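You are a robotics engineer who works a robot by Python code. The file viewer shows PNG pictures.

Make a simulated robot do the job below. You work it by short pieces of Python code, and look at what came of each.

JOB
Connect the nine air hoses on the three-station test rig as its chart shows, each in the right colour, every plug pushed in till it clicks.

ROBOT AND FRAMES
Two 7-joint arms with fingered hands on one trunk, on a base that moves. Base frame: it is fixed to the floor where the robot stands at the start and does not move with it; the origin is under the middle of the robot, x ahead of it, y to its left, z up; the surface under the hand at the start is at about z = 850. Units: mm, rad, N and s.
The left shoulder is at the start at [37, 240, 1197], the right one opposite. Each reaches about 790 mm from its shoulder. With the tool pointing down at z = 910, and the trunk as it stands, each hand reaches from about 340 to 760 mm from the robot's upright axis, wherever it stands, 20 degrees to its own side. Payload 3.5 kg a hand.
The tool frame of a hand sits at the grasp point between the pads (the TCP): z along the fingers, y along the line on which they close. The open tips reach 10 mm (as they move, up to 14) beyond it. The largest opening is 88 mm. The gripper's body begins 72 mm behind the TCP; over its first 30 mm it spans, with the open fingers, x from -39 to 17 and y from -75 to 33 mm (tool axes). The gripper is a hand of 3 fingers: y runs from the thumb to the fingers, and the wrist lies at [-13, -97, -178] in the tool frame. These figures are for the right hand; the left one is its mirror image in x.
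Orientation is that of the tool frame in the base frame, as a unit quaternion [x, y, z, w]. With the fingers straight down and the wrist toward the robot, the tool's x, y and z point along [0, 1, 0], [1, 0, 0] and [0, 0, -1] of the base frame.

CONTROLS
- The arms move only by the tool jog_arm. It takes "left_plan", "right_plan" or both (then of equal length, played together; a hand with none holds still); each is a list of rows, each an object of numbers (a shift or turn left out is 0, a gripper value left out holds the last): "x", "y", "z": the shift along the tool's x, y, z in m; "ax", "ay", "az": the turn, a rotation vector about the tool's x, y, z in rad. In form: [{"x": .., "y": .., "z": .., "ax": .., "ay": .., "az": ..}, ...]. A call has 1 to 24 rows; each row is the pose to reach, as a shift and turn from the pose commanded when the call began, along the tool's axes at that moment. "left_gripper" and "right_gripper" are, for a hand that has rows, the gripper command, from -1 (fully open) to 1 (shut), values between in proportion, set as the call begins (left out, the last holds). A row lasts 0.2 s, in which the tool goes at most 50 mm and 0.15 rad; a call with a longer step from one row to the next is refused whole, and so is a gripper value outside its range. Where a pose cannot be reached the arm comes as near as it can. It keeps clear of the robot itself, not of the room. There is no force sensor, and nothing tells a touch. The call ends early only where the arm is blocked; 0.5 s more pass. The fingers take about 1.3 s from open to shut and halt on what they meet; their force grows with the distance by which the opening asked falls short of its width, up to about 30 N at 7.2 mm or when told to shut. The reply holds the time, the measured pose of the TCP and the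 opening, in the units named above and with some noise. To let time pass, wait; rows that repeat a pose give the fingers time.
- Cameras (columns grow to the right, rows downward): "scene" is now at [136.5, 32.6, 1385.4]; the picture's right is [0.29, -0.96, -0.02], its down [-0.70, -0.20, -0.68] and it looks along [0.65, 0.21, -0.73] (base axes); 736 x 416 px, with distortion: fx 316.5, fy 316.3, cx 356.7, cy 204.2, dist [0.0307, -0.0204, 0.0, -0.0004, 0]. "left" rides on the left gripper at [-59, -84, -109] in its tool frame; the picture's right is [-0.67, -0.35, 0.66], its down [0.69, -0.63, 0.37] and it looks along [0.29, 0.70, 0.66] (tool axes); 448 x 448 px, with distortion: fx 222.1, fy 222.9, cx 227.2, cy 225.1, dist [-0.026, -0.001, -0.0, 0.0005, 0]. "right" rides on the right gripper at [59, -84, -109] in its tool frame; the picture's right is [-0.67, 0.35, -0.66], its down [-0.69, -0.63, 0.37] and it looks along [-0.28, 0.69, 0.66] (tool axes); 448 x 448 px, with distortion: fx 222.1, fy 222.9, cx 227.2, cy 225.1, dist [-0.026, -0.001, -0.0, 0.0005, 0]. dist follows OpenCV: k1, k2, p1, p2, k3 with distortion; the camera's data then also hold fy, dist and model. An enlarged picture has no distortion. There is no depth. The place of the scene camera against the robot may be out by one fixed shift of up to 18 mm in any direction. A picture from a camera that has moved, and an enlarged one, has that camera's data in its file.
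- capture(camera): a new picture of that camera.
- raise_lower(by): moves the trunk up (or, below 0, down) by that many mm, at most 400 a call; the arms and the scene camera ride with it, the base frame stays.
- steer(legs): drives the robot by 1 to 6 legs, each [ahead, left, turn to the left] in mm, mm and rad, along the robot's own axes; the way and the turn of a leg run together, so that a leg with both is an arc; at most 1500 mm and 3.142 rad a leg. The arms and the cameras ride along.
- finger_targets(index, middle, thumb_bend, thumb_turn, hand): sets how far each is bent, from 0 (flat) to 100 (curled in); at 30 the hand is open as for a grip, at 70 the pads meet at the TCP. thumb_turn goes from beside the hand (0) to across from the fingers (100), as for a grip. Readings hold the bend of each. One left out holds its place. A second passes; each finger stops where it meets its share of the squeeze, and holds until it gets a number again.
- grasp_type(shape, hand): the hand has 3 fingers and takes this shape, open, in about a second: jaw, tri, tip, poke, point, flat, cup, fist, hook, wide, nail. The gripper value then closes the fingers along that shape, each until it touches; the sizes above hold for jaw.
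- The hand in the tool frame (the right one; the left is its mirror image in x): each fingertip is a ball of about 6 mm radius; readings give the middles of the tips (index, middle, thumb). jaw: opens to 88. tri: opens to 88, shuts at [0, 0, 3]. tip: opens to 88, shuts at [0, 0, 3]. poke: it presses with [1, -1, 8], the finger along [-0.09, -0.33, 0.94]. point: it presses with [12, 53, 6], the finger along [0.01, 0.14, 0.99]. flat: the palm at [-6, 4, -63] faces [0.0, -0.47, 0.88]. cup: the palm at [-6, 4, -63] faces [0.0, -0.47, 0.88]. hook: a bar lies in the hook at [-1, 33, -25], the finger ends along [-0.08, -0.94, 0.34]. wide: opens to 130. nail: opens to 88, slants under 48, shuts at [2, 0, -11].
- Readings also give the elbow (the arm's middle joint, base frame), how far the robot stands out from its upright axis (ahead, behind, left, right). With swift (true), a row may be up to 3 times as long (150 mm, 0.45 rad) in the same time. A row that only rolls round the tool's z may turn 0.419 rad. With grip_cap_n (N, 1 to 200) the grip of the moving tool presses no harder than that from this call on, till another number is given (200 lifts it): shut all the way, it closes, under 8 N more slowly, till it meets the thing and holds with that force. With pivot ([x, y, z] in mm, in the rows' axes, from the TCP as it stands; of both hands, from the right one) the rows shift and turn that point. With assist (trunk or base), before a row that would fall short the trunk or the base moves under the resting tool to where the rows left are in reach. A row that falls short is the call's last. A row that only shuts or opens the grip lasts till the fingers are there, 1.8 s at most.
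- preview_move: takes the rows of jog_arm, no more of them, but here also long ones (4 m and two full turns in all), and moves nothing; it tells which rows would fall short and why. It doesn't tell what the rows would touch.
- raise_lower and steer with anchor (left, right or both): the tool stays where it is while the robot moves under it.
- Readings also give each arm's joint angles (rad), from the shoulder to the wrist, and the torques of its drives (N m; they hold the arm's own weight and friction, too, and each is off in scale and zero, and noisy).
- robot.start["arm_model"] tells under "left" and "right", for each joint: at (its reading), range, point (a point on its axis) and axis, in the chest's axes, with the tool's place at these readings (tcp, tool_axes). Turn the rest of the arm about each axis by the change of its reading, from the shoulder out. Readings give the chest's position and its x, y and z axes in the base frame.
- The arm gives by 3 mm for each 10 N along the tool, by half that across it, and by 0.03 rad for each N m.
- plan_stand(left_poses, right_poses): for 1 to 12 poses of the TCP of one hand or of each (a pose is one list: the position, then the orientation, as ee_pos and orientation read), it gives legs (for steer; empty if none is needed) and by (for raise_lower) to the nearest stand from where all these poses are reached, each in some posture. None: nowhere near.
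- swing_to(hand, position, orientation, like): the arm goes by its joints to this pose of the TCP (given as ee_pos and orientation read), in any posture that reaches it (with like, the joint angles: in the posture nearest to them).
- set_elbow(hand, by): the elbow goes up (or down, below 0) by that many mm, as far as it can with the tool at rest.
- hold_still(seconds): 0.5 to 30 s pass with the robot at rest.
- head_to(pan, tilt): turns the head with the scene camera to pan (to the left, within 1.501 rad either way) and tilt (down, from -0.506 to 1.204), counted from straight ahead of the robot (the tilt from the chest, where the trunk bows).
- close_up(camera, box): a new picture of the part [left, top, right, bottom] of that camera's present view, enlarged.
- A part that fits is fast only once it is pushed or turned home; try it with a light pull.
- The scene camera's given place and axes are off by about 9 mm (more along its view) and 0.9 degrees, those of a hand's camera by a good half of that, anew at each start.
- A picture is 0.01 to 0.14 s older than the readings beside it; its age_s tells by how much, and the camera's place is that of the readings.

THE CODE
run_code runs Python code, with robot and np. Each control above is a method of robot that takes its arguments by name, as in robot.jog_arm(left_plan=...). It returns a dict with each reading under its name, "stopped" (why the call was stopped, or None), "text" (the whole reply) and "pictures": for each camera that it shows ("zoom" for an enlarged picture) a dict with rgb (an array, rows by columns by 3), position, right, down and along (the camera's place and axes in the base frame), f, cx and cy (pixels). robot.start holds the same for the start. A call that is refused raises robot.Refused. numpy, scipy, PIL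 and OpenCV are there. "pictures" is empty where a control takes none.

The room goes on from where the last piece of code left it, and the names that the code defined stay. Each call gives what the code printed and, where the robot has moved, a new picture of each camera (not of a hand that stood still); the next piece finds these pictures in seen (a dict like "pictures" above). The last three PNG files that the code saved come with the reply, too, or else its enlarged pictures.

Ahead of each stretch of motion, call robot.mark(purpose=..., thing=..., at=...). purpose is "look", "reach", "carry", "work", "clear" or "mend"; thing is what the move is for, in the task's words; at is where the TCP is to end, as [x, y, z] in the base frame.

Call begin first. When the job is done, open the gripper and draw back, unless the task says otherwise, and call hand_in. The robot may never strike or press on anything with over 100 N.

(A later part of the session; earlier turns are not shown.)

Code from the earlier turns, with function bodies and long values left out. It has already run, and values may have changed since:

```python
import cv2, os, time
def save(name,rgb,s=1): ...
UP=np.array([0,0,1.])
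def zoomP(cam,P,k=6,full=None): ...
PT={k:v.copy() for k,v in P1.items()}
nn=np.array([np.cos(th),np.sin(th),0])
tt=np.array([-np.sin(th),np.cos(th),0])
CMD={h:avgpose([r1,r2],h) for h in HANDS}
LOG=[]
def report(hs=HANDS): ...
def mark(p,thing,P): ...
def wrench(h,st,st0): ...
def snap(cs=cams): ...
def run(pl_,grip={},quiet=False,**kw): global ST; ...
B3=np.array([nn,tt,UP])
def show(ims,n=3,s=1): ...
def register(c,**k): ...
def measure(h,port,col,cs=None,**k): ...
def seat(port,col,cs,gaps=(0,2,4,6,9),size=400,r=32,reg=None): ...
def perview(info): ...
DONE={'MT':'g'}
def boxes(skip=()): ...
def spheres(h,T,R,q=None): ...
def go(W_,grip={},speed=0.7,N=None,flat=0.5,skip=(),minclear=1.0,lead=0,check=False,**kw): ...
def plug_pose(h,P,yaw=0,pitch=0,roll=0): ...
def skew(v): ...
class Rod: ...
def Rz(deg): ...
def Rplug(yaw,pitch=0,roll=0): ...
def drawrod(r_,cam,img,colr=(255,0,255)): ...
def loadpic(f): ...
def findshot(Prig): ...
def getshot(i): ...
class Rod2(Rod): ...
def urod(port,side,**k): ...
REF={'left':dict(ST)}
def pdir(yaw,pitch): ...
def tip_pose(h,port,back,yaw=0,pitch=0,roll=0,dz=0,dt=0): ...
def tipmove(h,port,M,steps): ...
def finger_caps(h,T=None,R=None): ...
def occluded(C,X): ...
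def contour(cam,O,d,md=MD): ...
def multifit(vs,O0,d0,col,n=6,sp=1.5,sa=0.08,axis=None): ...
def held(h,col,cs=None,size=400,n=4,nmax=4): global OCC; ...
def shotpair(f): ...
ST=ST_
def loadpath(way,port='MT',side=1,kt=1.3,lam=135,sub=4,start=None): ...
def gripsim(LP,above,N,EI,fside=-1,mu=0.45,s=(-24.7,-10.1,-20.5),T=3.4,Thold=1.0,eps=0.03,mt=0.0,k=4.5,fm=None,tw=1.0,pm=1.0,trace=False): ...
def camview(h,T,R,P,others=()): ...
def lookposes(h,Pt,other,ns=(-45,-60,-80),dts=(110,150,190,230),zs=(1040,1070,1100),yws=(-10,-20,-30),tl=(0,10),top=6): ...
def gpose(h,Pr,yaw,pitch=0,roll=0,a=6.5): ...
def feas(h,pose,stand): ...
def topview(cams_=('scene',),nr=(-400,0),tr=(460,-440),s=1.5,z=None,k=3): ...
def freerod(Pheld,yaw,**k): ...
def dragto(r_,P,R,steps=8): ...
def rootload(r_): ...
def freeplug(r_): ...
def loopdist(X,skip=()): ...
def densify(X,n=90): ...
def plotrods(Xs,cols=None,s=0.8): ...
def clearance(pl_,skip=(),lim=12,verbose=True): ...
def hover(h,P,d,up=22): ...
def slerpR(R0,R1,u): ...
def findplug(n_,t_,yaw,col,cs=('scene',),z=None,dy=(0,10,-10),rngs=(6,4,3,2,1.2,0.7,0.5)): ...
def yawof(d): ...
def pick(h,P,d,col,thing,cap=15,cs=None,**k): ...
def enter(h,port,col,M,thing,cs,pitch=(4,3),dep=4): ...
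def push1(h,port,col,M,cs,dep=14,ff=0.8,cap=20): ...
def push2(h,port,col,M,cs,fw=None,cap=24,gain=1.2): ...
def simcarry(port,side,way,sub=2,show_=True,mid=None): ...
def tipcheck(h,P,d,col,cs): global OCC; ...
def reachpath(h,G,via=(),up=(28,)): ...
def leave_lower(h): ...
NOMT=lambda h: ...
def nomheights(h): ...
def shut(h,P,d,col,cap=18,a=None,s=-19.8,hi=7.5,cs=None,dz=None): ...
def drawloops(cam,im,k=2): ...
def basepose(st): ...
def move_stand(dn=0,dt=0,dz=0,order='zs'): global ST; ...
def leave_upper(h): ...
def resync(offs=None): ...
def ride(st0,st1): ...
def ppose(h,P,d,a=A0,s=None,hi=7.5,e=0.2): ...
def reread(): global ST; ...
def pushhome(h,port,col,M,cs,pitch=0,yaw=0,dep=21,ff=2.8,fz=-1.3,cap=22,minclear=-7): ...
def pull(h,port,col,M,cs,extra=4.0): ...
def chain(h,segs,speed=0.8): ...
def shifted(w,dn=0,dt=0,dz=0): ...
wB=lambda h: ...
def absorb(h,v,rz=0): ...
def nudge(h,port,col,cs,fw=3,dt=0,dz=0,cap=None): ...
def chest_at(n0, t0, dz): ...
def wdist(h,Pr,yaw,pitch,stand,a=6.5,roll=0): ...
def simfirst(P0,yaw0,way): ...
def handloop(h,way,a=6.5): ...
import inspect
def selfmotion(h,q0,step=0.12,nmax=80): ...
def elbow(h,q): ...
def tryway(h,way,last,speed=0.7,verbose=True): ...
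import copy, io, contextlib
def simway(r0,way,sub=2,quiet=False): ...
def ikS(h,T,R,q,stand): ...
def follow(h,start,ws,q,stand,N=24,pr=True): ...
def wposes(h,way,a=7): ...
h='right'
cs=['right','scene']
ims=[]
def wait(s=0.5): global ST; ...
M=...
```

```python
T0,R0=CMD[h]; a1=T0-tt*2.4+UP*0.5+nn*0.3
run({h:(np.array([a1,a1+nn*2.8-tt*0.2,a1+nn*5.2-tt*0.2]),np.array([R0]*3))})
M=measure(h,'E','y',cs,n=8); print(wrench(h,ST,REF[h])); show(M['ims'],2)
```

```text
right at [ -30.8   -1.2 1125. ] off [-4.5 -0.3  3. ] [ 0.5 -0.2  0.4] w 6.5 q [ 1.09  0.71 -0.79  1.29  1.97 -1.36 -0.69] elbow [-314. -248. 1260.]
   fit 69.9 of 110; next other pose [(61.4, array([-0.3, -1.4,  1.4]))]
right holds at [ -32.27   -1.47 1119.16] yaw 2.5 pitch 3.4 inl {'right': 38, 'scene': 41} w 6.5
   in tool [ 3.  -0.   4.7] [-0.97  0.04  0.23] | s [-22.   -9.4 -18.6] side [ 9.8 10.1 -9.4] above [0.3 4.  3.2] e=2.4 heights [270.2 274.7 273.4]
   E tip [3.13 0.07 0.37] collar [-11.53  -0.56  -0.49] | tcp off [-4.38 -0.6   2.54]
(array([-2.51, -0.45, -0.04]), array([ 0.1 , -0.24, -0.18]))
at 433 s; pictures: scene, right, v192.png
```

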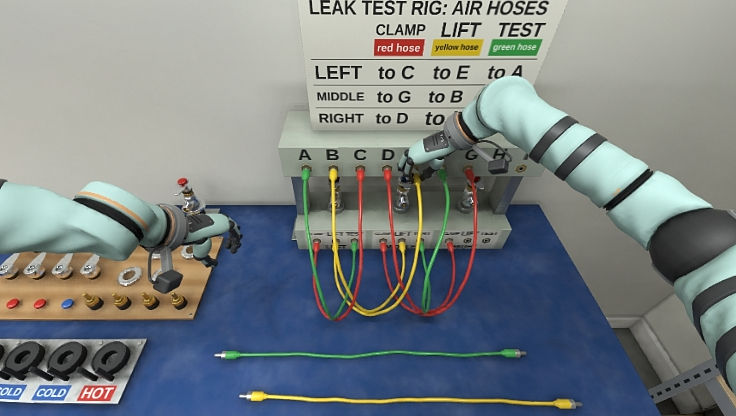

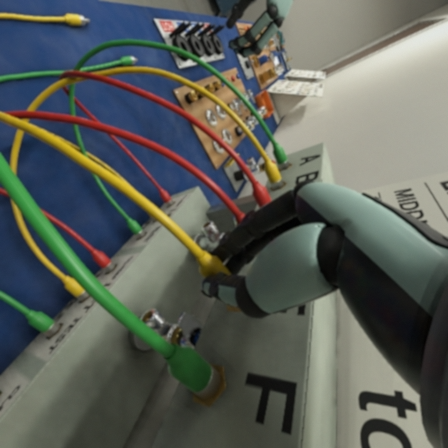

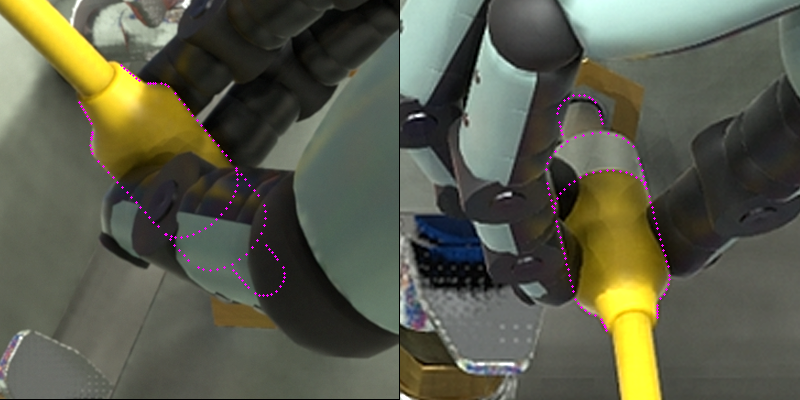

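```python
M=pushhome(h,'E','y',M,cs,pitch=0.5,yaw=0.5,dep=22.5,ff=2.0,fz=-1.3,cap=26,minclear=-10); show(M['ims'],2)
```

```text
clearance: [(-6.0, ('right', 'tip', 'beam'), 6), (-4.0, ('right', 'pip', 'beam'), 6), (3.6, ('right', 'thumbip', 'beam'), 6), (4.9, ('right', 'thumbbase', 'beam'), 6), (8.1, ('right', 'palm', 'beam'), 6), (10.9, ('right', 'knuckle', 'beam'), 6)]
   loops: [(18.4, ('right', 'thumbip', 'F'), 6)]
right at [ -16.5    0.3 1127.7] off [-9.7  2.1  5.7] [0.6 0.3 0.9] w 6.5 q [ 1.15  0.64 -0.8   1.12  2.03 -1.42 -0.71] elbow [-299. -228. 1268.]
   fit 62.8 of 80; next other pose [(46.7, array([-0.9, -4.6,  5.1]))]
right holds at [ -20.56    0.53 1120.84] yaw -1.2 pitch 0.3 inl {'right': 42, 'scene': 28} w 6.5
   in tool [5.2 0.  4.2] [-0.97 -0.    0.23] | s [-20.1  -7.5 -18.1] side [  9.7  10.6 -10.1] above [0.1 3.8 2.8] e=2.1 heights [272.  275.7 274.4]
   E tip [14.93 -0.19  0.17] collar [0.23 0.11 0.09] | tcp off [-9.68  2.19  4.09]
   force [-16.    1.    0.3] [ 0.34 -0.39 -0.11]
at 435 s; pictures: scene, right, v193.png
```

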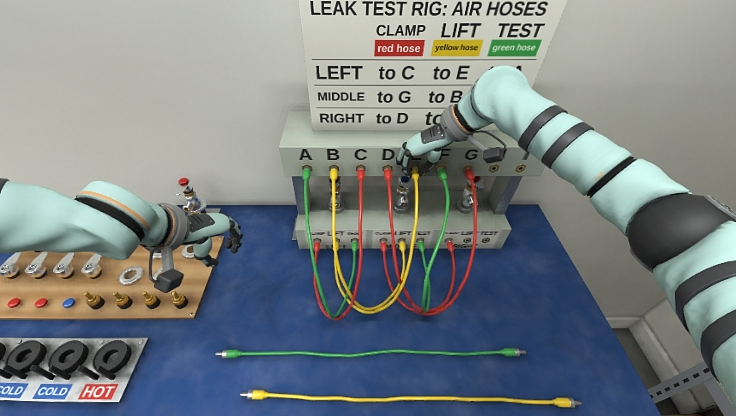

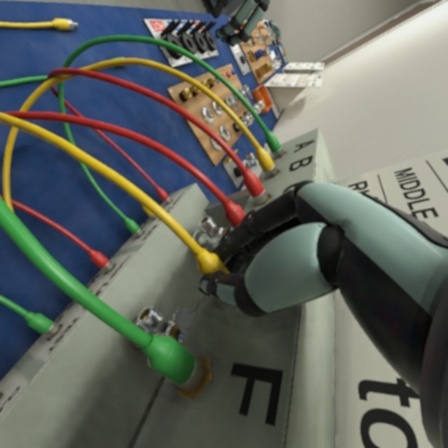

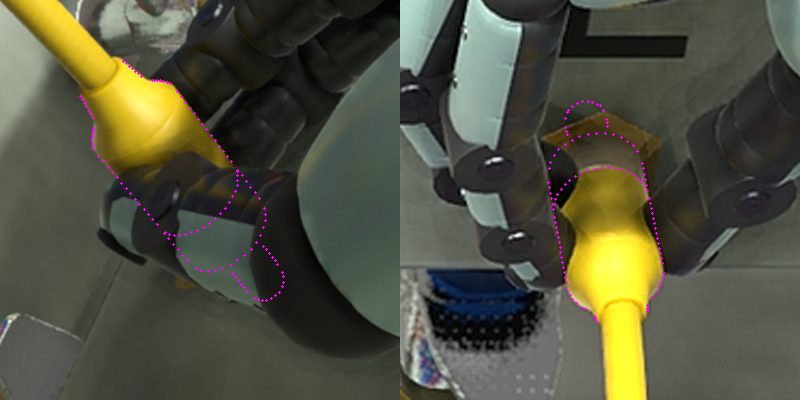

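```python
T0,R0=CMD[h]
mark('work','yellow hose plug in port E (light pull)',T0-nn*18)
go({h:[(T0-nn*13.0+tt*1.6+UP*1.2,R0)]},N=2,flat=0.5,minclear=-12,skip=('E',))
M=measure(h,'E','y',cs,n=4); print(wrench(h,ST,REF[h]))
PL={}; ims=[]
for k,a_ in {'gR':(-267.8,-190.5,-90.7,'g'),'gL':(-266,372,90,'g'),'yR':(-356,-258,-92,'y'),'yL':(-340,300,88,'y')}.items():
    P_,d_,im=findplug(*a_,('scene',)); PL[k]=(P_,d_); ims+=im
show(M['ims'],2); show(ims,4)
save('top.png',topview())
```

```text
clearance: [(-2.2, ('right', 'tip', 'beam'), 1), (2.5, ('right', 'pip', 'beam'), 1), (10.1, ('right', 'thumbip', 'beam'), 1), (11.4, ('right', 'thumbbase', 'beam'), 1)]
   loops: [(19.5, ('right', 'thumbip', 'F'), 1)]
right at [ -20.    -1.  1125.3] off [-0.2 -0.8  2.1] [0.5 0.1 0.5] w 6.6 q [ 1.13  0.68 -0.8   1.2   2.   -1.4  -0.66] elbow [-306. -236. 1265.]
   fit 61.9 of 82; next other pose [(44.1, array([-0.8, -4.5,  5.7]))]
right holds at [ -20.94    0.18 1120.76] yaw -0.1 pitch 0.7 inl {'right': 36, 'scene': 31} w 6.6
   in tool [2.  0.  4.5] [-0.97  0.02  0.22] | s [-23.1  -9.6 -18.9] side [ 9.7  9.6 -9.7] above [-0.2  4.5  3.1] e=2.3 heights [271.4 276.3 274.8]
   E tip [14.55  0.1   0.32] collar [-0.15  0.13  0.14] | tcp off [-0.27  0.31  2.41]
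(array([ 2.81, -0.52,  1.76]), array([ 0.31, -0.36, -0.16]))
plug at [-267.48 -190.73  856.25] yaw -91.0 pitch 1.8 inl [111] / 122
plug at [-266.88  368.22  856.33] yaw 90.4 pitch 0.8 inl [113] / 121
plug at [-357.06 -258.3   856.34] yaw -92.0 pitch 1.3 inl [124] / 127
plug at [-341.02  300.19  856.52] yaw 88.4 pitch 0.2 inl [112] / 122
at 436 s; pictures: scene, left, v194.png, v195.png, top.png
```

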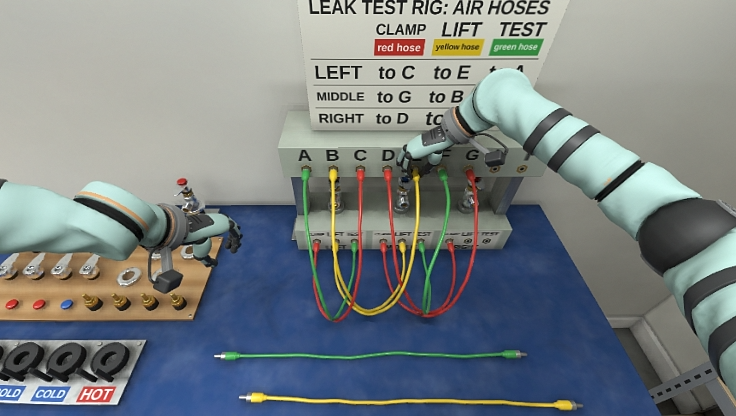

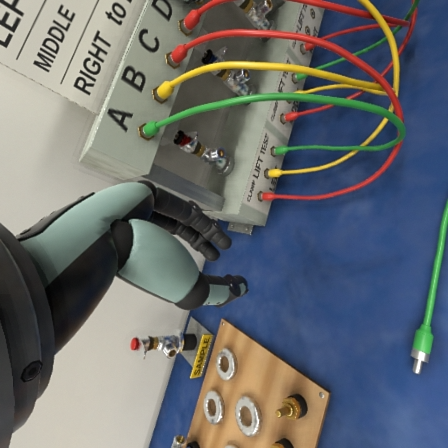

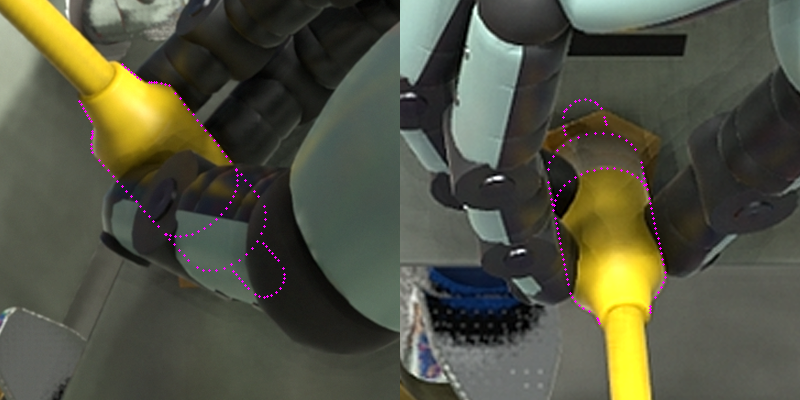

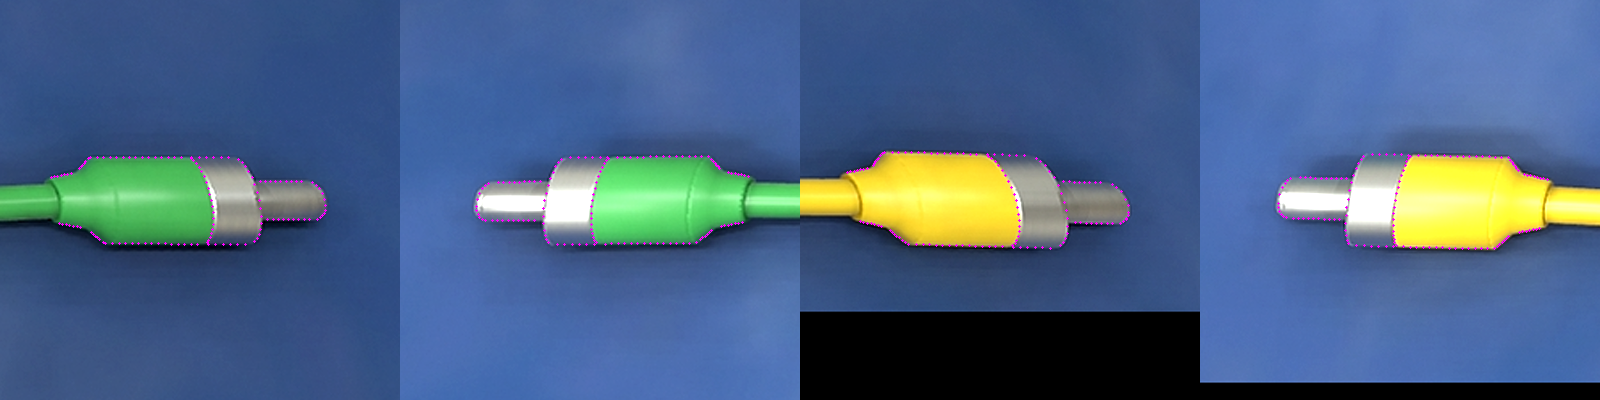

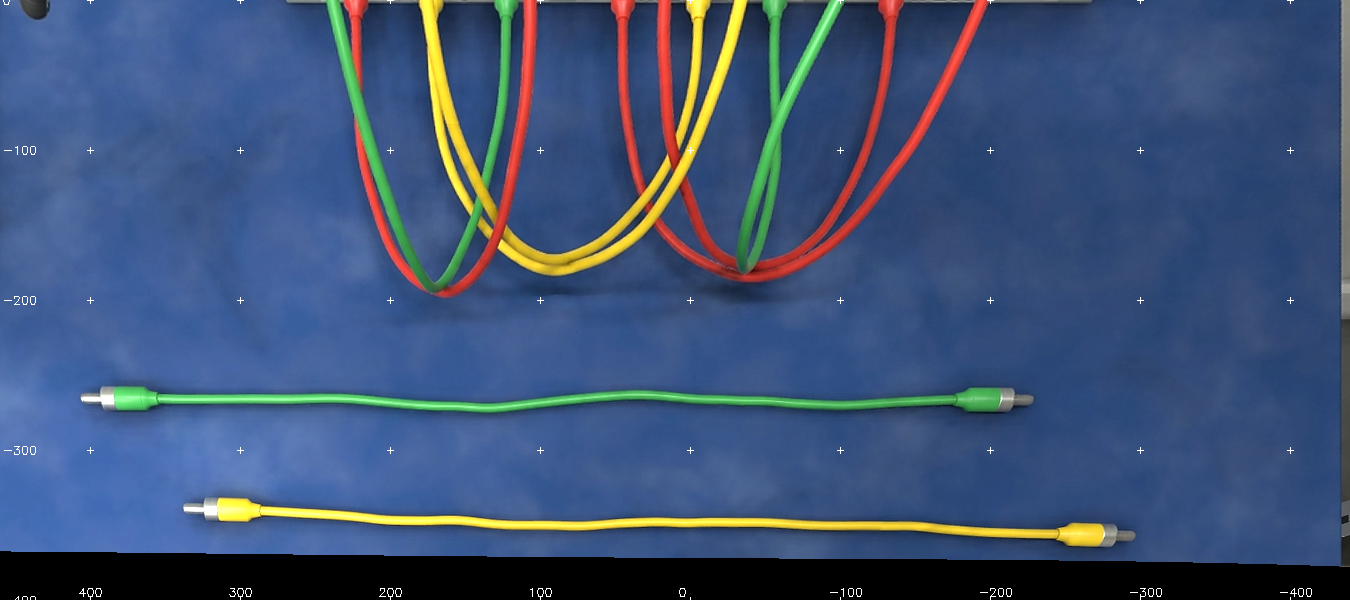

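```python
T0,R0=CMD[h]
go({h:[(T0-nn*3.5+tt*0.5,R0)]},N=1,minclear=-12,skip=('E',))
M=measure(h,'E','y',cs,n=4); print(wrench(h,ST,REF[h])); show(M['ims'],2)
```

```text
clearance: [(7.8, ('right', 'tip', 'beam'), 1)]
right at [ -23.    -1.6 1125.6] off [ 0.3 -1.9  2.4] [ 0.4 -0.1  0.4] w 6.2 q [ 1.12  0.69 -0.8   1.23  2.   -1.4  -0.65] elbow [-306. -243. 1266.]
   fit 53.9 of 83; next other pose [(45.3, array([-0.7, -1.4,  2.5]))]
right holds at [ -21.53   -0.88 1120.41] yaw 1.8 pitch 0.1 inl {'right': 24, 'scene': 35} w 6.2
   in tool [-0.   0.5  5.2] [-0.97  0.06  0.24] | s [-24.4 -10.3 -20.6] side [10.2  9.6 -9.7] above [0.3 4.8 2.6] e=2.3 heights [271.5 276.1 274. ]
   E tip [13.95  0.22 -0.39] collar [-0.74 -0.23 -0.42] | tcp off [ 0.47 -1.68  2.24]
(array([ 9.6 , -0.29,  1.14]), array([ 0.18, -0.35, -0.16]))
at 436 s; pictures: scene, v196.png
```

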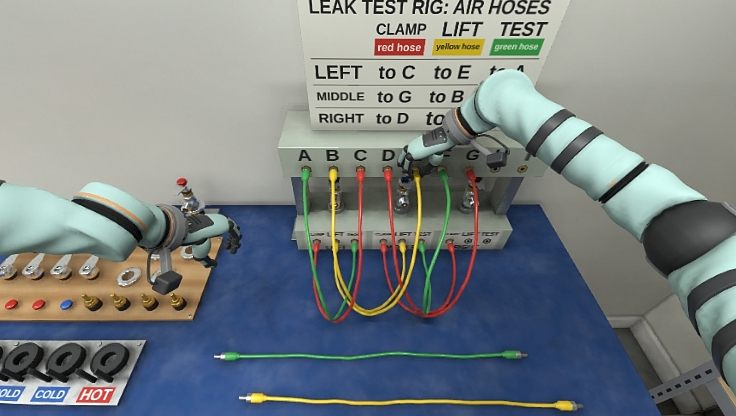

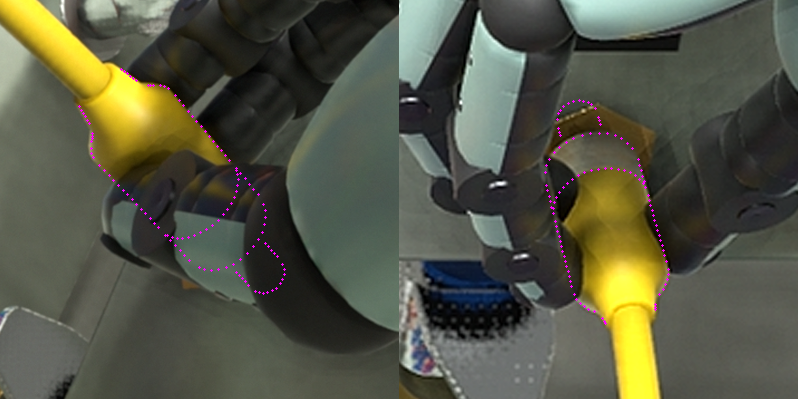

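```python
OCC=finger_caps(h)
ims=[]
for k in range(3):
    snap(); s_=seat('E','y',['scene','right'],gaps=(0,1,2),r=24,size=500); 
ims=s_[3]; OCC=[]
show(ims,2)
```

```text
SEAT E gap 1.29 side [-0.28 -0.22] yaw,pitch [1.7 0.7] inl [30, 20]
SEAT E gap 1.16 side [-0.32 -0.33] yaw,pitch [1.7 0.7] inl [31, 21]
SEAT E gap 1.27 side [-0.29 -0.26] yaw,pitch [1.7 0.6] inl [29, 22]
at 436 s; pictures: v197.png
```

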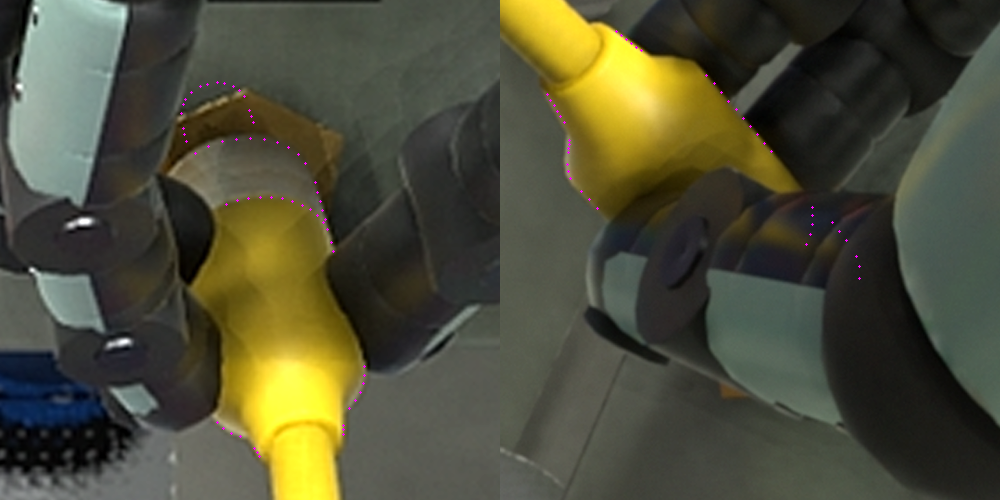

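```python
T0,R0=CMD[h]
go({h:[(T0+nn*5.5+tt*0.2,R0)]},N=1,minclear=-12,skip=('E',))
print(wrench(h,ST,REF[h])); OCC=finger_caps(h)
for k in range(2):
    snap(); s_=seat('E','y',['scene','right'],gaps=(0,1,2),r=24,size=500)
OCC=[]; show(s_[3],2)
```

```text
clearance: [(2.3, ('right', 'tip', 'beam'), 1), (7.0, ('right', 'pip', 'beam'), 1)]
right at [ -21.     0.  1126.2] off [-3.2 -0.5  3. ] [ 0.4 -0.1  0.5] w 6.2 q [ 1.13  0.67 -0.8   1.2   2.01 -1.4  -0.67] elbow [-306. -237. 1266.]
(array([ 0.9 , -2.98, -0.06]), array([ 0.63, -0.34, -0.04]))
SEAT E gap 1.94 side [-0.13 -0.02] yaw,pitch [0.8 0.5] inl [29, 36]
SEAT E gap 1.99 side [-0.09  0.02] yaw,pitch [0.8 0.3] inl [31, 37]
at 437 s; pictures: scene, v198.png
```

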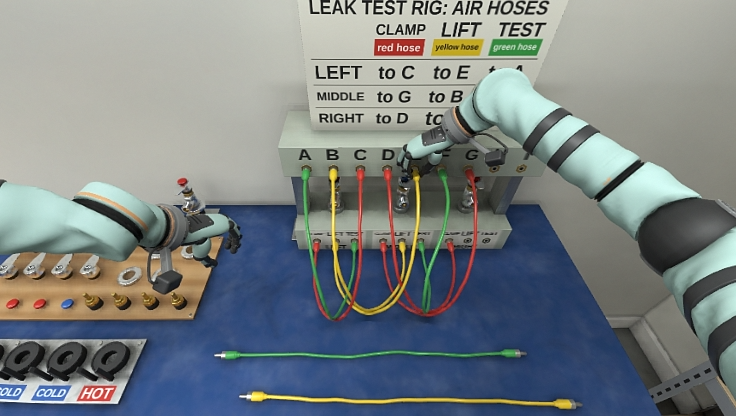

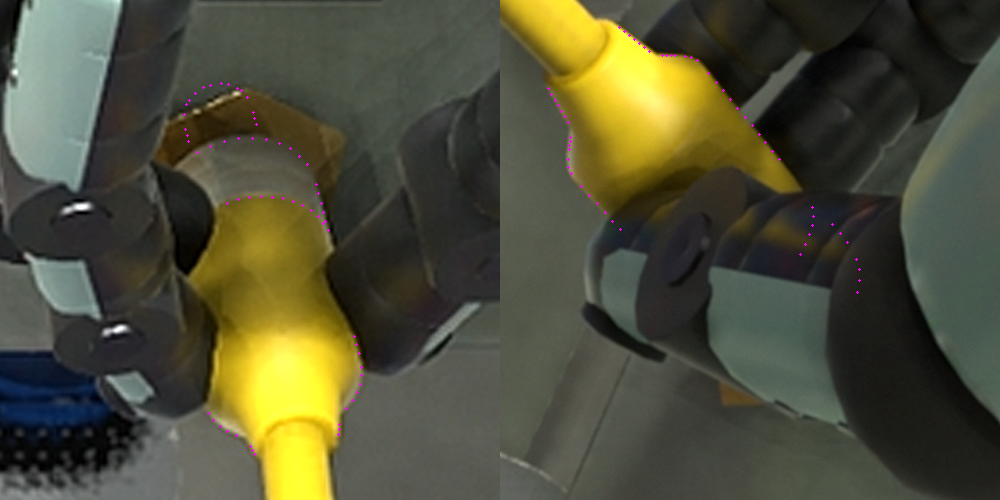

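```python
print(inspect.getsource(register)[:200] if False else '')
ims=[]
for p in ['A','B','C','D','F','G','LC','LL','LT','MC','ML','MT','RC']:
    g=[]
    for k in range(2):
        with contextlib.redirect_stdout(io.StringIO()):
            s_=seat(p,DONE[p],['scene'],gaps=(0,1,2),r=20,size=260)
        g.append(round(float(s_[0]),2))
    print(p,DONE[p],g,(B3@(s_[1]-PT[p]))[1:].round(2),s_[4]); im=np.clip(s_[3][0],0,255).astype(np.uint8); cv2.putText(im,p,(4,20),0,0.7,(255,255,255),2); ims.append(im)
show(ims,5)
```

```text
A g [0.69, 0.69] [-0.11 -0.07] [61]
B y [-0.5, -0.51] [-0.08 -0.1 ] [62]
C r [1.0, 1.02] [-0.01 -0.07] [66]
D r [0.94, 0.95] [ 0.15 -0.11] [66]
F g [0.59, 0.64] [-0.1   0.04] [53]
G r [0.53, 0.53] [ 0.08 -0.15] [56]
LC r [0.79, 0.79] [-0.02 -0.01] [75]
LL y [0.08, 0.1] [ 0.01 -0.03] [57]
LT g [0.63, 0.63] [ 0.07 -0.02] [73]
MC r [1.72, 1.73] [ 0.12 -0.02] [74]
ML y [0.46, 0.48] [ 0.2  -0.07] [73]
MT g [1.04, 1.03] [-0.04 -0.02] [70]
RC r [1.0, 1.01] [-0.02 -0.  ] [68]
at 437 s; pictures: v199.png
```

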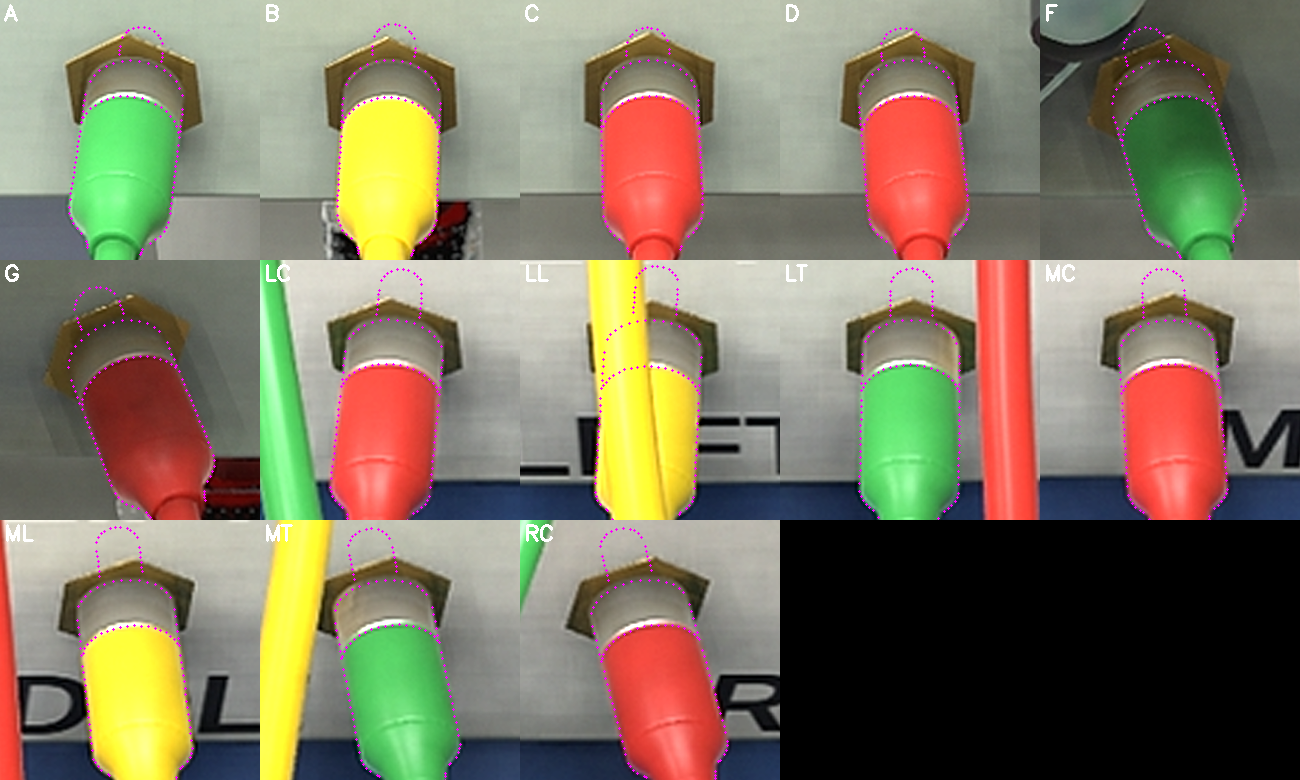

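```python
T0,R0=CMD[h]
mark('work','yellow hose plug in port E (light pull)',T0-nn*10)
go({h:[(T0-nn*7.5+tt*0.3,R0)]},N=2,minclear=-12,skip=('E',))
print(wrench(h,ST,REF[h])); M=measure(h,'E','y',cs,n=6); show(M['ims'],2)
```

```text
clearance: [(6.0, ('right', 'tip', 'beam'), 1), (10.8, ('right', 'pip', 'beam'), 1)]
right at [ -23.9   -0.1 1124.9] off [ 1.4 -0.9  1.7] [ 0.4 -0.1  0.4] w 6.2 q [ 1.11  0.69 -0.8   1.25  2.   -1.4  -0.64] elbow [-308. -244. 1267.]
(array([ 6.54, -1.47,  1.42]), array([ 0.22, -0.39, -0.19]))
   fit 65.8 of 108; next other pose [(32.3, array([-3.1,  4. ,  5.4]))]
right holds at [ -31.8     0.91 1120.58] yaw -1.1 pitch 2.4 inl {'right': 22, 'scene': 51} w 6.2
   in tool [2.6 0.3 4.8] [-0.98  0.01  0.2 ] | s [-21.9  -9.3 -17.1] side [ 10.  10. -10.] above [0.3 4.  3.4] e=2.5 heights [271.8 276.  275. ]
   E tip [3.66 0.22 1.21] collar [-11.02   0.5    0.59] | tcp off [-5.08 -0.23  2.64]
at 438 s; pictures: scene, right, v200.png
```

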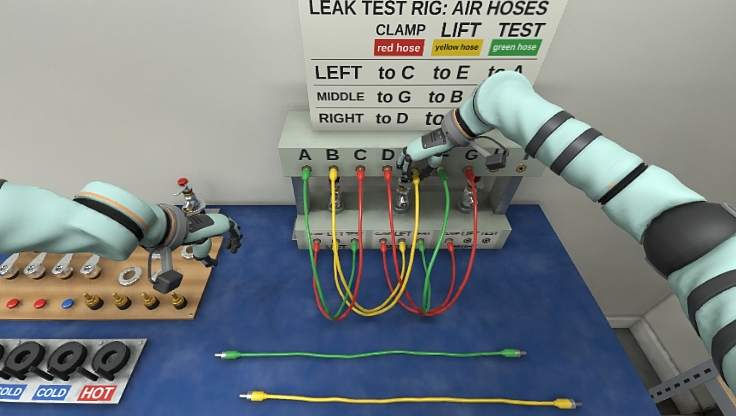

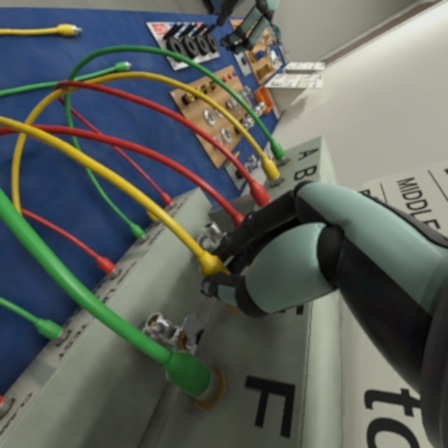

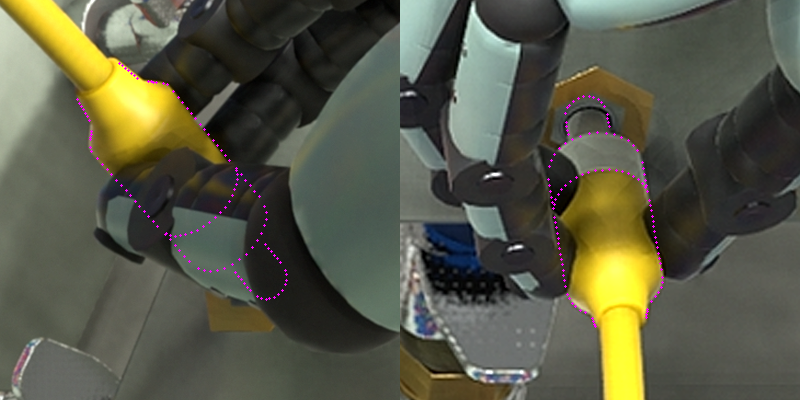

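```python
reread_=None
T0,R0=CMD[h]
mark('mend','yellow hose plug in port E (draw clear, press home again)',T0-nn*13)
go({h:[(T0-nn*10-UP*0.6,R0)]},N=2,minclear=-12,skip=('E',))
print(wrench(h,ST,REF[h])); M=measure(h,'E','y',cs,n=8); show(M['ims'],2)
```

```text
right at [ -39.3   -0.2 1126. ] off [-4.  -1.   3.4] [0.4 0.1 0.5] w 6.2 q [ 1.09  0.72 -0.8   1.31  1.99 -1.39 -0.61] elbow [-312. -249. 1262.]
(array([-4.12, -1.48, -1.66]), array([ 0.47, -0.97, -0.54]))
   fit 74.8 of 101; next other pose [(31.2, array([-0.5, -1.6, -5. ]))]
right holds at [ -41.92    0.41 1119.61] yaw -4.0 pitch -0.1 inl {'right': 36, 'scene': 45} w 6.2
   in tool [ 3.7 -0.   4.7] [-0.97 -0.04  0.24] | s [-22.  -11.2 -17.1] side [ 10.3   9.4 -10.6] above [-0.5  5.7  3.8] e=2.8 heights [270.1 276.3 274.2]
   E tip [-6.51 -2.04 -1.35] collar [-21.17  -1.02  -1.31] | tcp off [-4.14 -0.45  2.39]
at 439 s; pictures: scene, right, v201.png
```

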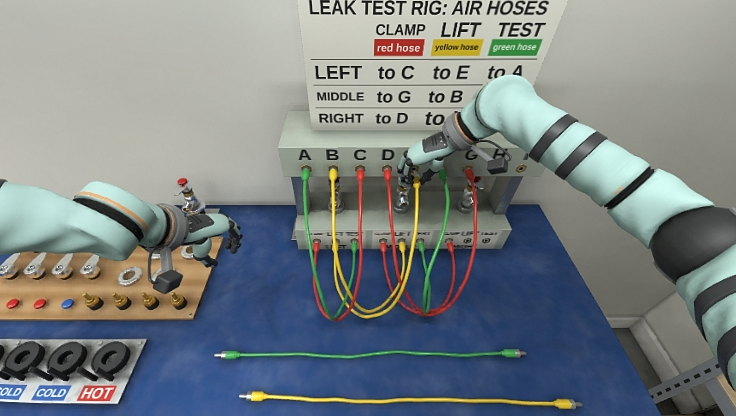

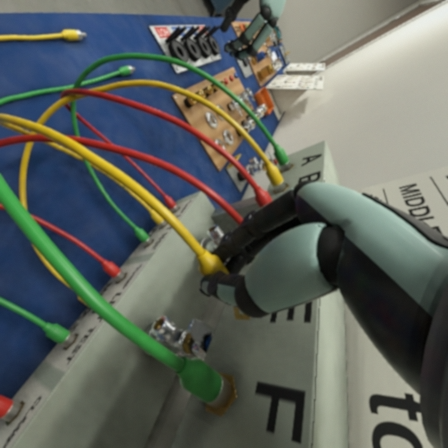

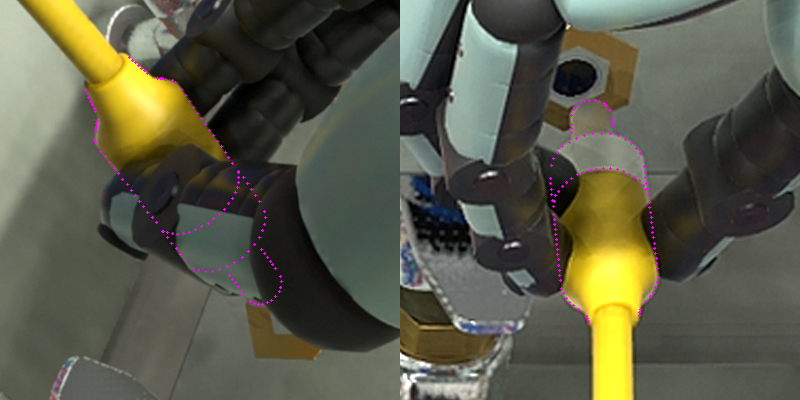

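```python
T0,R0=CMD[h]
mark('work','yellow hose plug into port E',T0+nn*17)
go({h:[(T0+nn*5+tt*1.2+UP*1.2,R0)]},N=2,minclear=-12,skip=('E',))
print(wrench(h,ST,REF[h])); M=measure(h,'E','y',cs,n=8); show(M['ims'],2)
```

```text
right at [ -35.5    1.4 1126.8] off [-5.2 -0.6  3. ] [0.5 0.1 0.6] w 5.7 q [ 1.1   0.7  -0.8   1.28  1.99 -1.39 -0.62] elbow [-310. -250. 1265.]
(array([-5.53, -2.94, -0.53]), array([ 0.56, -0.9 , -0.5 ]))
   fit 71.8 of 98; next other pose [(49.6, array([-0.6, -3.1,  2.2]))]
right holds at [ -37.02    1.66 1120.81] yaw -2.9 pitch -0.3 inl {'right': 37, 'scene': 52} w 5.7
   in tool [ 2.9 -0.   4.7] [-0.97 -0.03  0.24] | s [-22.6  -9.3 -18.1] side [ 10.3   9.  -10.7] above [-0.6  4.5  3.7] e=2.5 heights [271.2 276.3 275.2]
   E tip [-1.56 -0.13 -0.26] collar [-16.24   0.61  -0.17] | tcp off [-5.03 -0.41  2.26]
at 440 s; pictures: scene, right, v202.png
```

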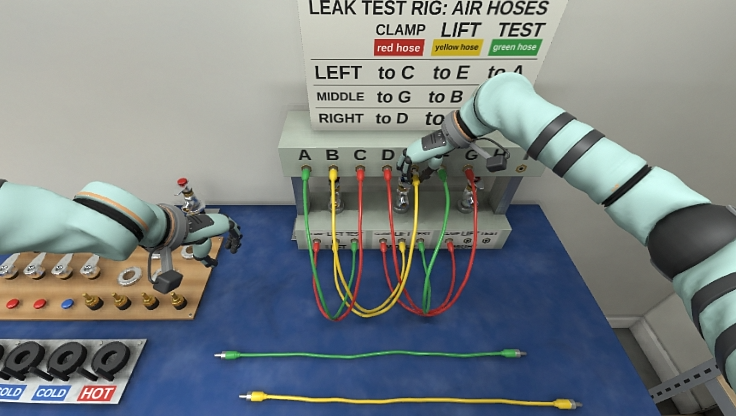

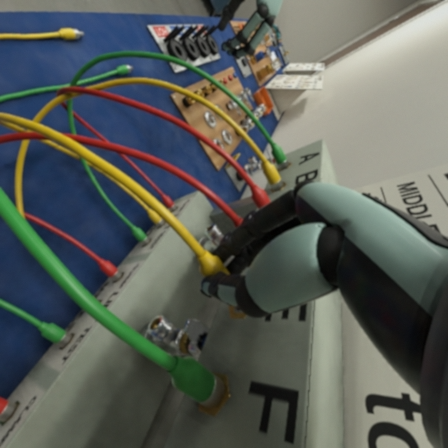

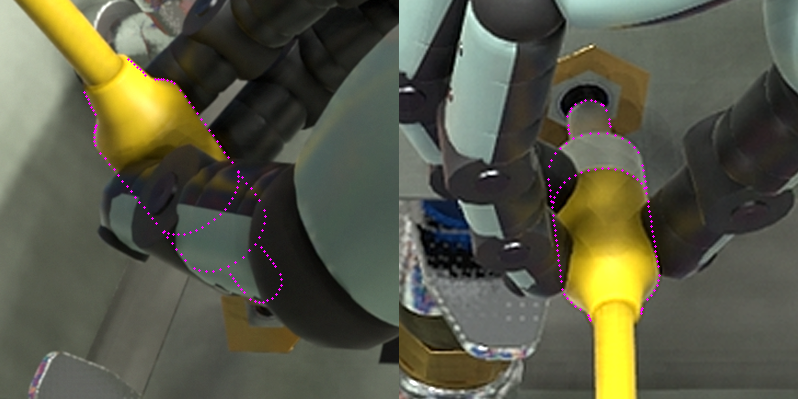

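```python
REF[h]=dict(ST); T0,R0=CMD[h]
w=tipmove(h,'E',M,[(4,-2.5,-0.3),(9,-1,0),(15,0,0.3),(23.5,0,0.3)])
w=[(T+(-tt*2.2-UP*1.3)*k,R) for (T,R),k in zip(w,(0,0.1,0.5,1))]
go({h:w},N=7,flat=0.8,skip=('E',),minclear=-10,grip={h:1},grip_cap_n=27)
print(wrench(h,ST,REF[h])); M=measure(h,'E','y',cs,n=6); show(M['ims'],2)
```

```text
clearance: [(-6.0, ('right', 'tip', 'beam'), 7), (-3.0, ('right', 'pip', 'beam'), 7), (0.8, ('right', 'thumbip', 'beam'), 7), (2.4, ('right', 'thumbbase', 'beam'), 7), (8.0, ('right', 'palm', 'beam'), 7), (11.3, ('right', 'thumbip', 'plugF'), 7)]
   loops: [(18.6, ('right', 'thumbip', 'F'), 7)]
right at [ -15.3   -0.5 1127.4] off [-10.    1.3   5. ] [0.5 0.1 0.6] w 5.7 q [ 1.15  0.63 -0.78  1.09  2.05 -1.45 -0.77] elbow [-297. -224. 1269.]
(array([-14.07,   1.46,  -0.86]), array([ 0.24, -0.13,  0.08]))
   fit 60.1 of 75; next other pose [(49.3, array([-0.7, -4.6,  4.8]))]
right holds at [ -20.42    0.08 1120.96] yaw -0.2 pitch 0.3 inl {'right': 38, 'scene': 27} w 5.7
   in tool [5.2 0.3 4.6] [-0.97 -0.03  0.24] | s [-22.4  -8.3 -17.9] side [  9.8   9.4 -10.5] above [0.4 4.9 3.2] e=2.6 heights [272.4 276.9 274.9]
   E tip [15.08 -0.07  0.27] collar [ 0.38 -0.01  0.19] | tcp off [-11.13   1.61   4.28]
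at 441 s; pictures: scene, right, left, v203.png
```

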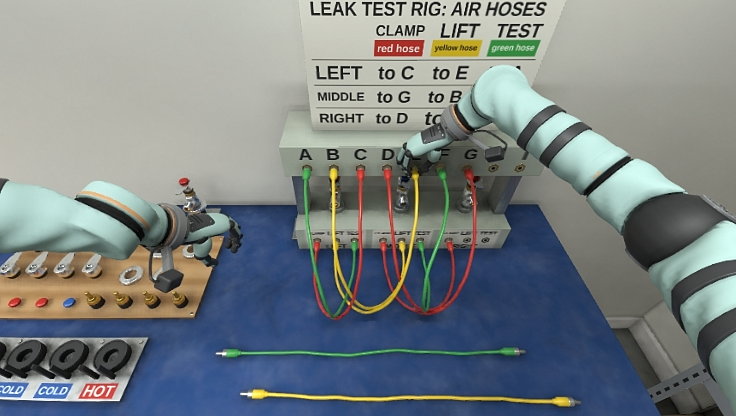

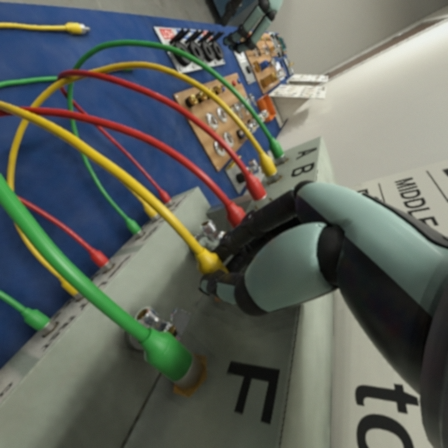

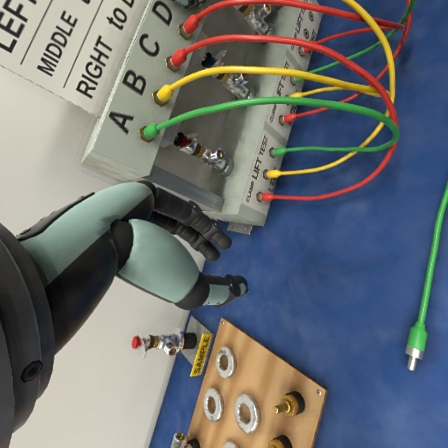

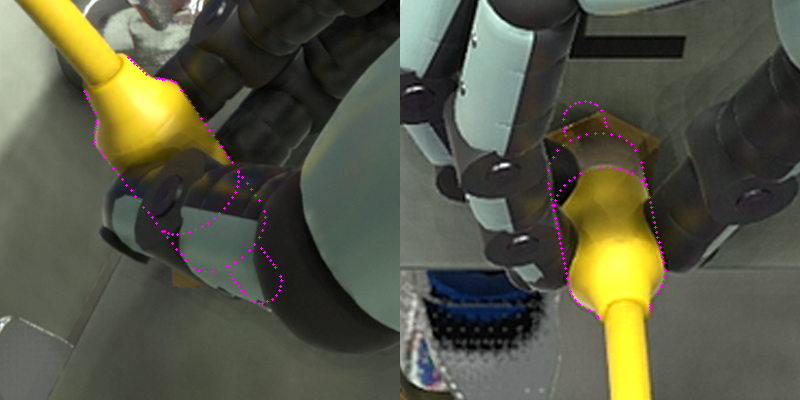

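```python
T0,R0=CMD[h]
mark('work','yellow hose plug in port E (light pull)',T0-nn*18)
go({h:[(T0-nn*17.5+tt*2.0+UP*1.3,R0)]},N=3,flat=0.5,minclear=-12,skip=('E',))
print(ST['clock'],wrench(h,ST,REF[h])); M=measure(h,'E','y',cs,n=6); ims=M['ims']
wait(0.5); report([h]); print(ST['clock'],wrench(h,ST,REF[h])); M=measure(h,'E','y',cs,n=6)
show(ims+M['ims'],4)
```

```text
clearance: [(-4.0, ('right', 'tip', 'beam'), 1), (2.3, ('right', 'pip', 'beam'), 1), (6.2, ('right', 'thumbip', 'beam'), 1), (7.7, ('right', 'thumbbase', 'beam'), 1), (11.4, ('right', 'palm', 'beam'), 1)]
   loops: [(19.3, ('right', 'thumbip', 'F'), 1)]
right at [ -21.3   -1.6 1125.5] off [ 1.5 -1.8  1.8] [ 0.4 -0.1  0.1] w 6.7 q [ 1.12  0.68 -0.78  1.22  2.02 -1.42 -0.7 ] elbow [-307. -242. 1260.]
442.5 (array([17.81,  0.94,  2.22]), array([-0.23,  0.61,  0.4 ]))
   fit 53.9 of 85; next other pose [(38.5, array([-0.4, -1.1,  0.7]))]
right holds at [ -22.61   -0.92 1120.24] yaw 1.8 pitch 1.5 inl {'right': 25, 'scene': 38} w 6.7
   in tool [1.8 0.7 5.1] [-0.97  0.02  0.23] | s [-25.4  -9.7 -19. ] side [  9.5   9.1 -11. ] above [0.3 4.5 3.3] e=2.6 heights [271.3 275.9 274.5]
   E tip [12.86  0.22  0.27] collar [-1.82 -0.25 -0.11] | tcp off [ 0.69 -1.92  1.94]
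right at [ -22.5   -1.9 1126.2] off [ 0.4 -2.2  2.5] [ 0.5 -0.   0.3] w 6.8 q [ 1.11  0.68 -0.78  1.22  2.02 -1.42 -0.7 ] elbow [-307. -242. 1260.]
443.1 (array([10.93,  0.48,  0.77]), array([-0.04, -0.08, -0.06]))
   fit 63.3 of 87; next other pose []
right holds at [ -23.72   -0.47 1120.3 ] yaw 1.3 pitch 2.2 inl {'right': 29, 'scene': 45} w 6.8
   in tool [1.8 0.7 4.8] [-0.98  0.    0.21] | s [-22.9 -11.2 -18.8] side [ 10.7  10.  -10.9] above [-0.1  4.9  3. ] e=2.3 heights [271.1 276.5 274.2]
   E tip [11.74  0.35  0.81] collar [-2.94  0.01  0.24] | tcp off [-0.37 -1.38  1.65]
at 443 s; pictures: scene, right, left, v204.png
```

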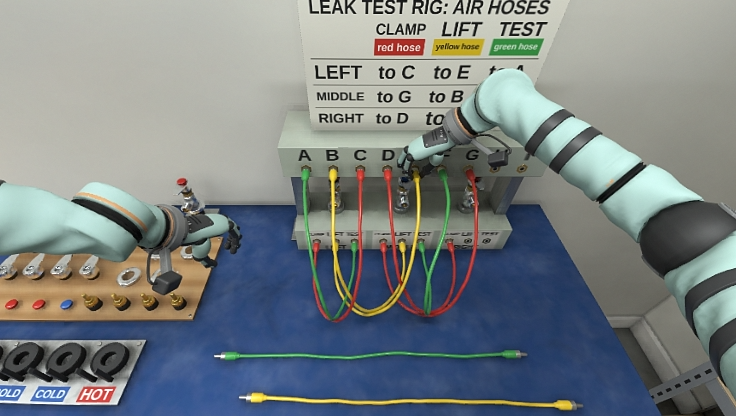

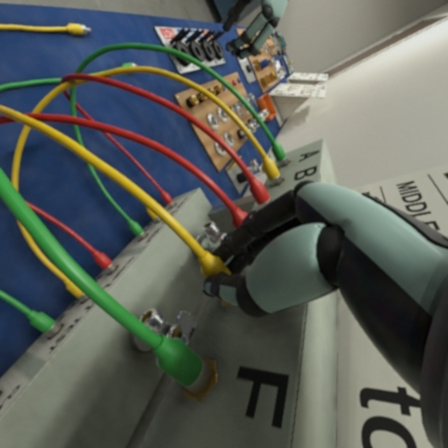

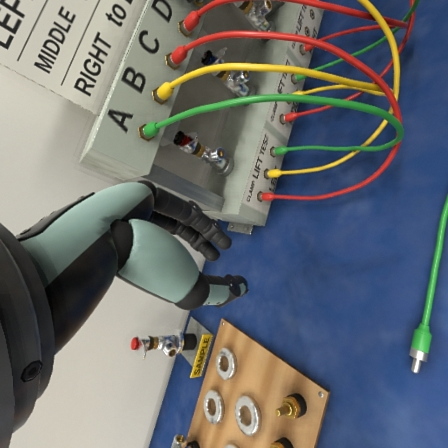

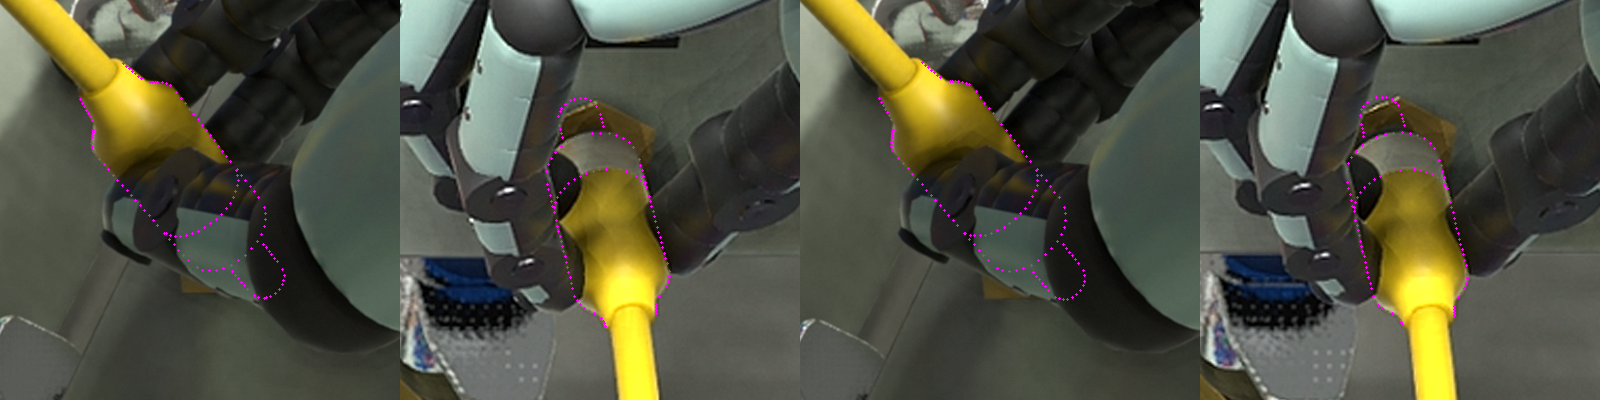

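```python
T0,R0=CMD[h]
mark('mend','yellow hose plug in port E (draw clear, press home again)',T0-nn*16)
go({h:[(T0-nn*10.5+UP*0.3+tt*0.8,R0)]},N=3,minclear=-12,skip=('E',))
print(wrench(h,ST,REF[h])); M=measure(h,'E','y',cs,n=8); show(M['ims'],2)
```

```text
clearance: [(11.3, ('right', 'tip', 'beam'), 1)]
right at [ -37.1   -0.2 1126.1] off [-3.7 -1.2  2.1] [ 0.4 -0.   0.2] w 6.1 q [ 1.09  0.7  -0.79  1.28  2.01 -1.42 -0.66] elbow [-314. -250. 1264.]
(array([3.92, 1.8 , 0.28]), array([-0.28,  0.56,  0.36]))
   fit 58.0 of 95; next other pose [(38.5, array([-1. ,  1.1, -3.4]))]
right holds at [ -41.09    0.85 1120.66] yaw -10.5 pitch 1.2 inl {'right': 25, 'scene': 47} w 6.1
   in tool [4.7 1.  4.6] [-0.95 -0.2   0.22] | s [-23.4  -8.8 -18.9] side [  9.4   9.  -10.8] above [0.4 5.5 4.2] e=3.2 heights [272.5 277.8 275.2]
   E tip [-6.19 -5.62  0.56] collar [-20.64  -2.94   0.24] | tcp off [-4.27 -1.14  2.27]
at 444 s; pictures: scene, right, v205.png
```

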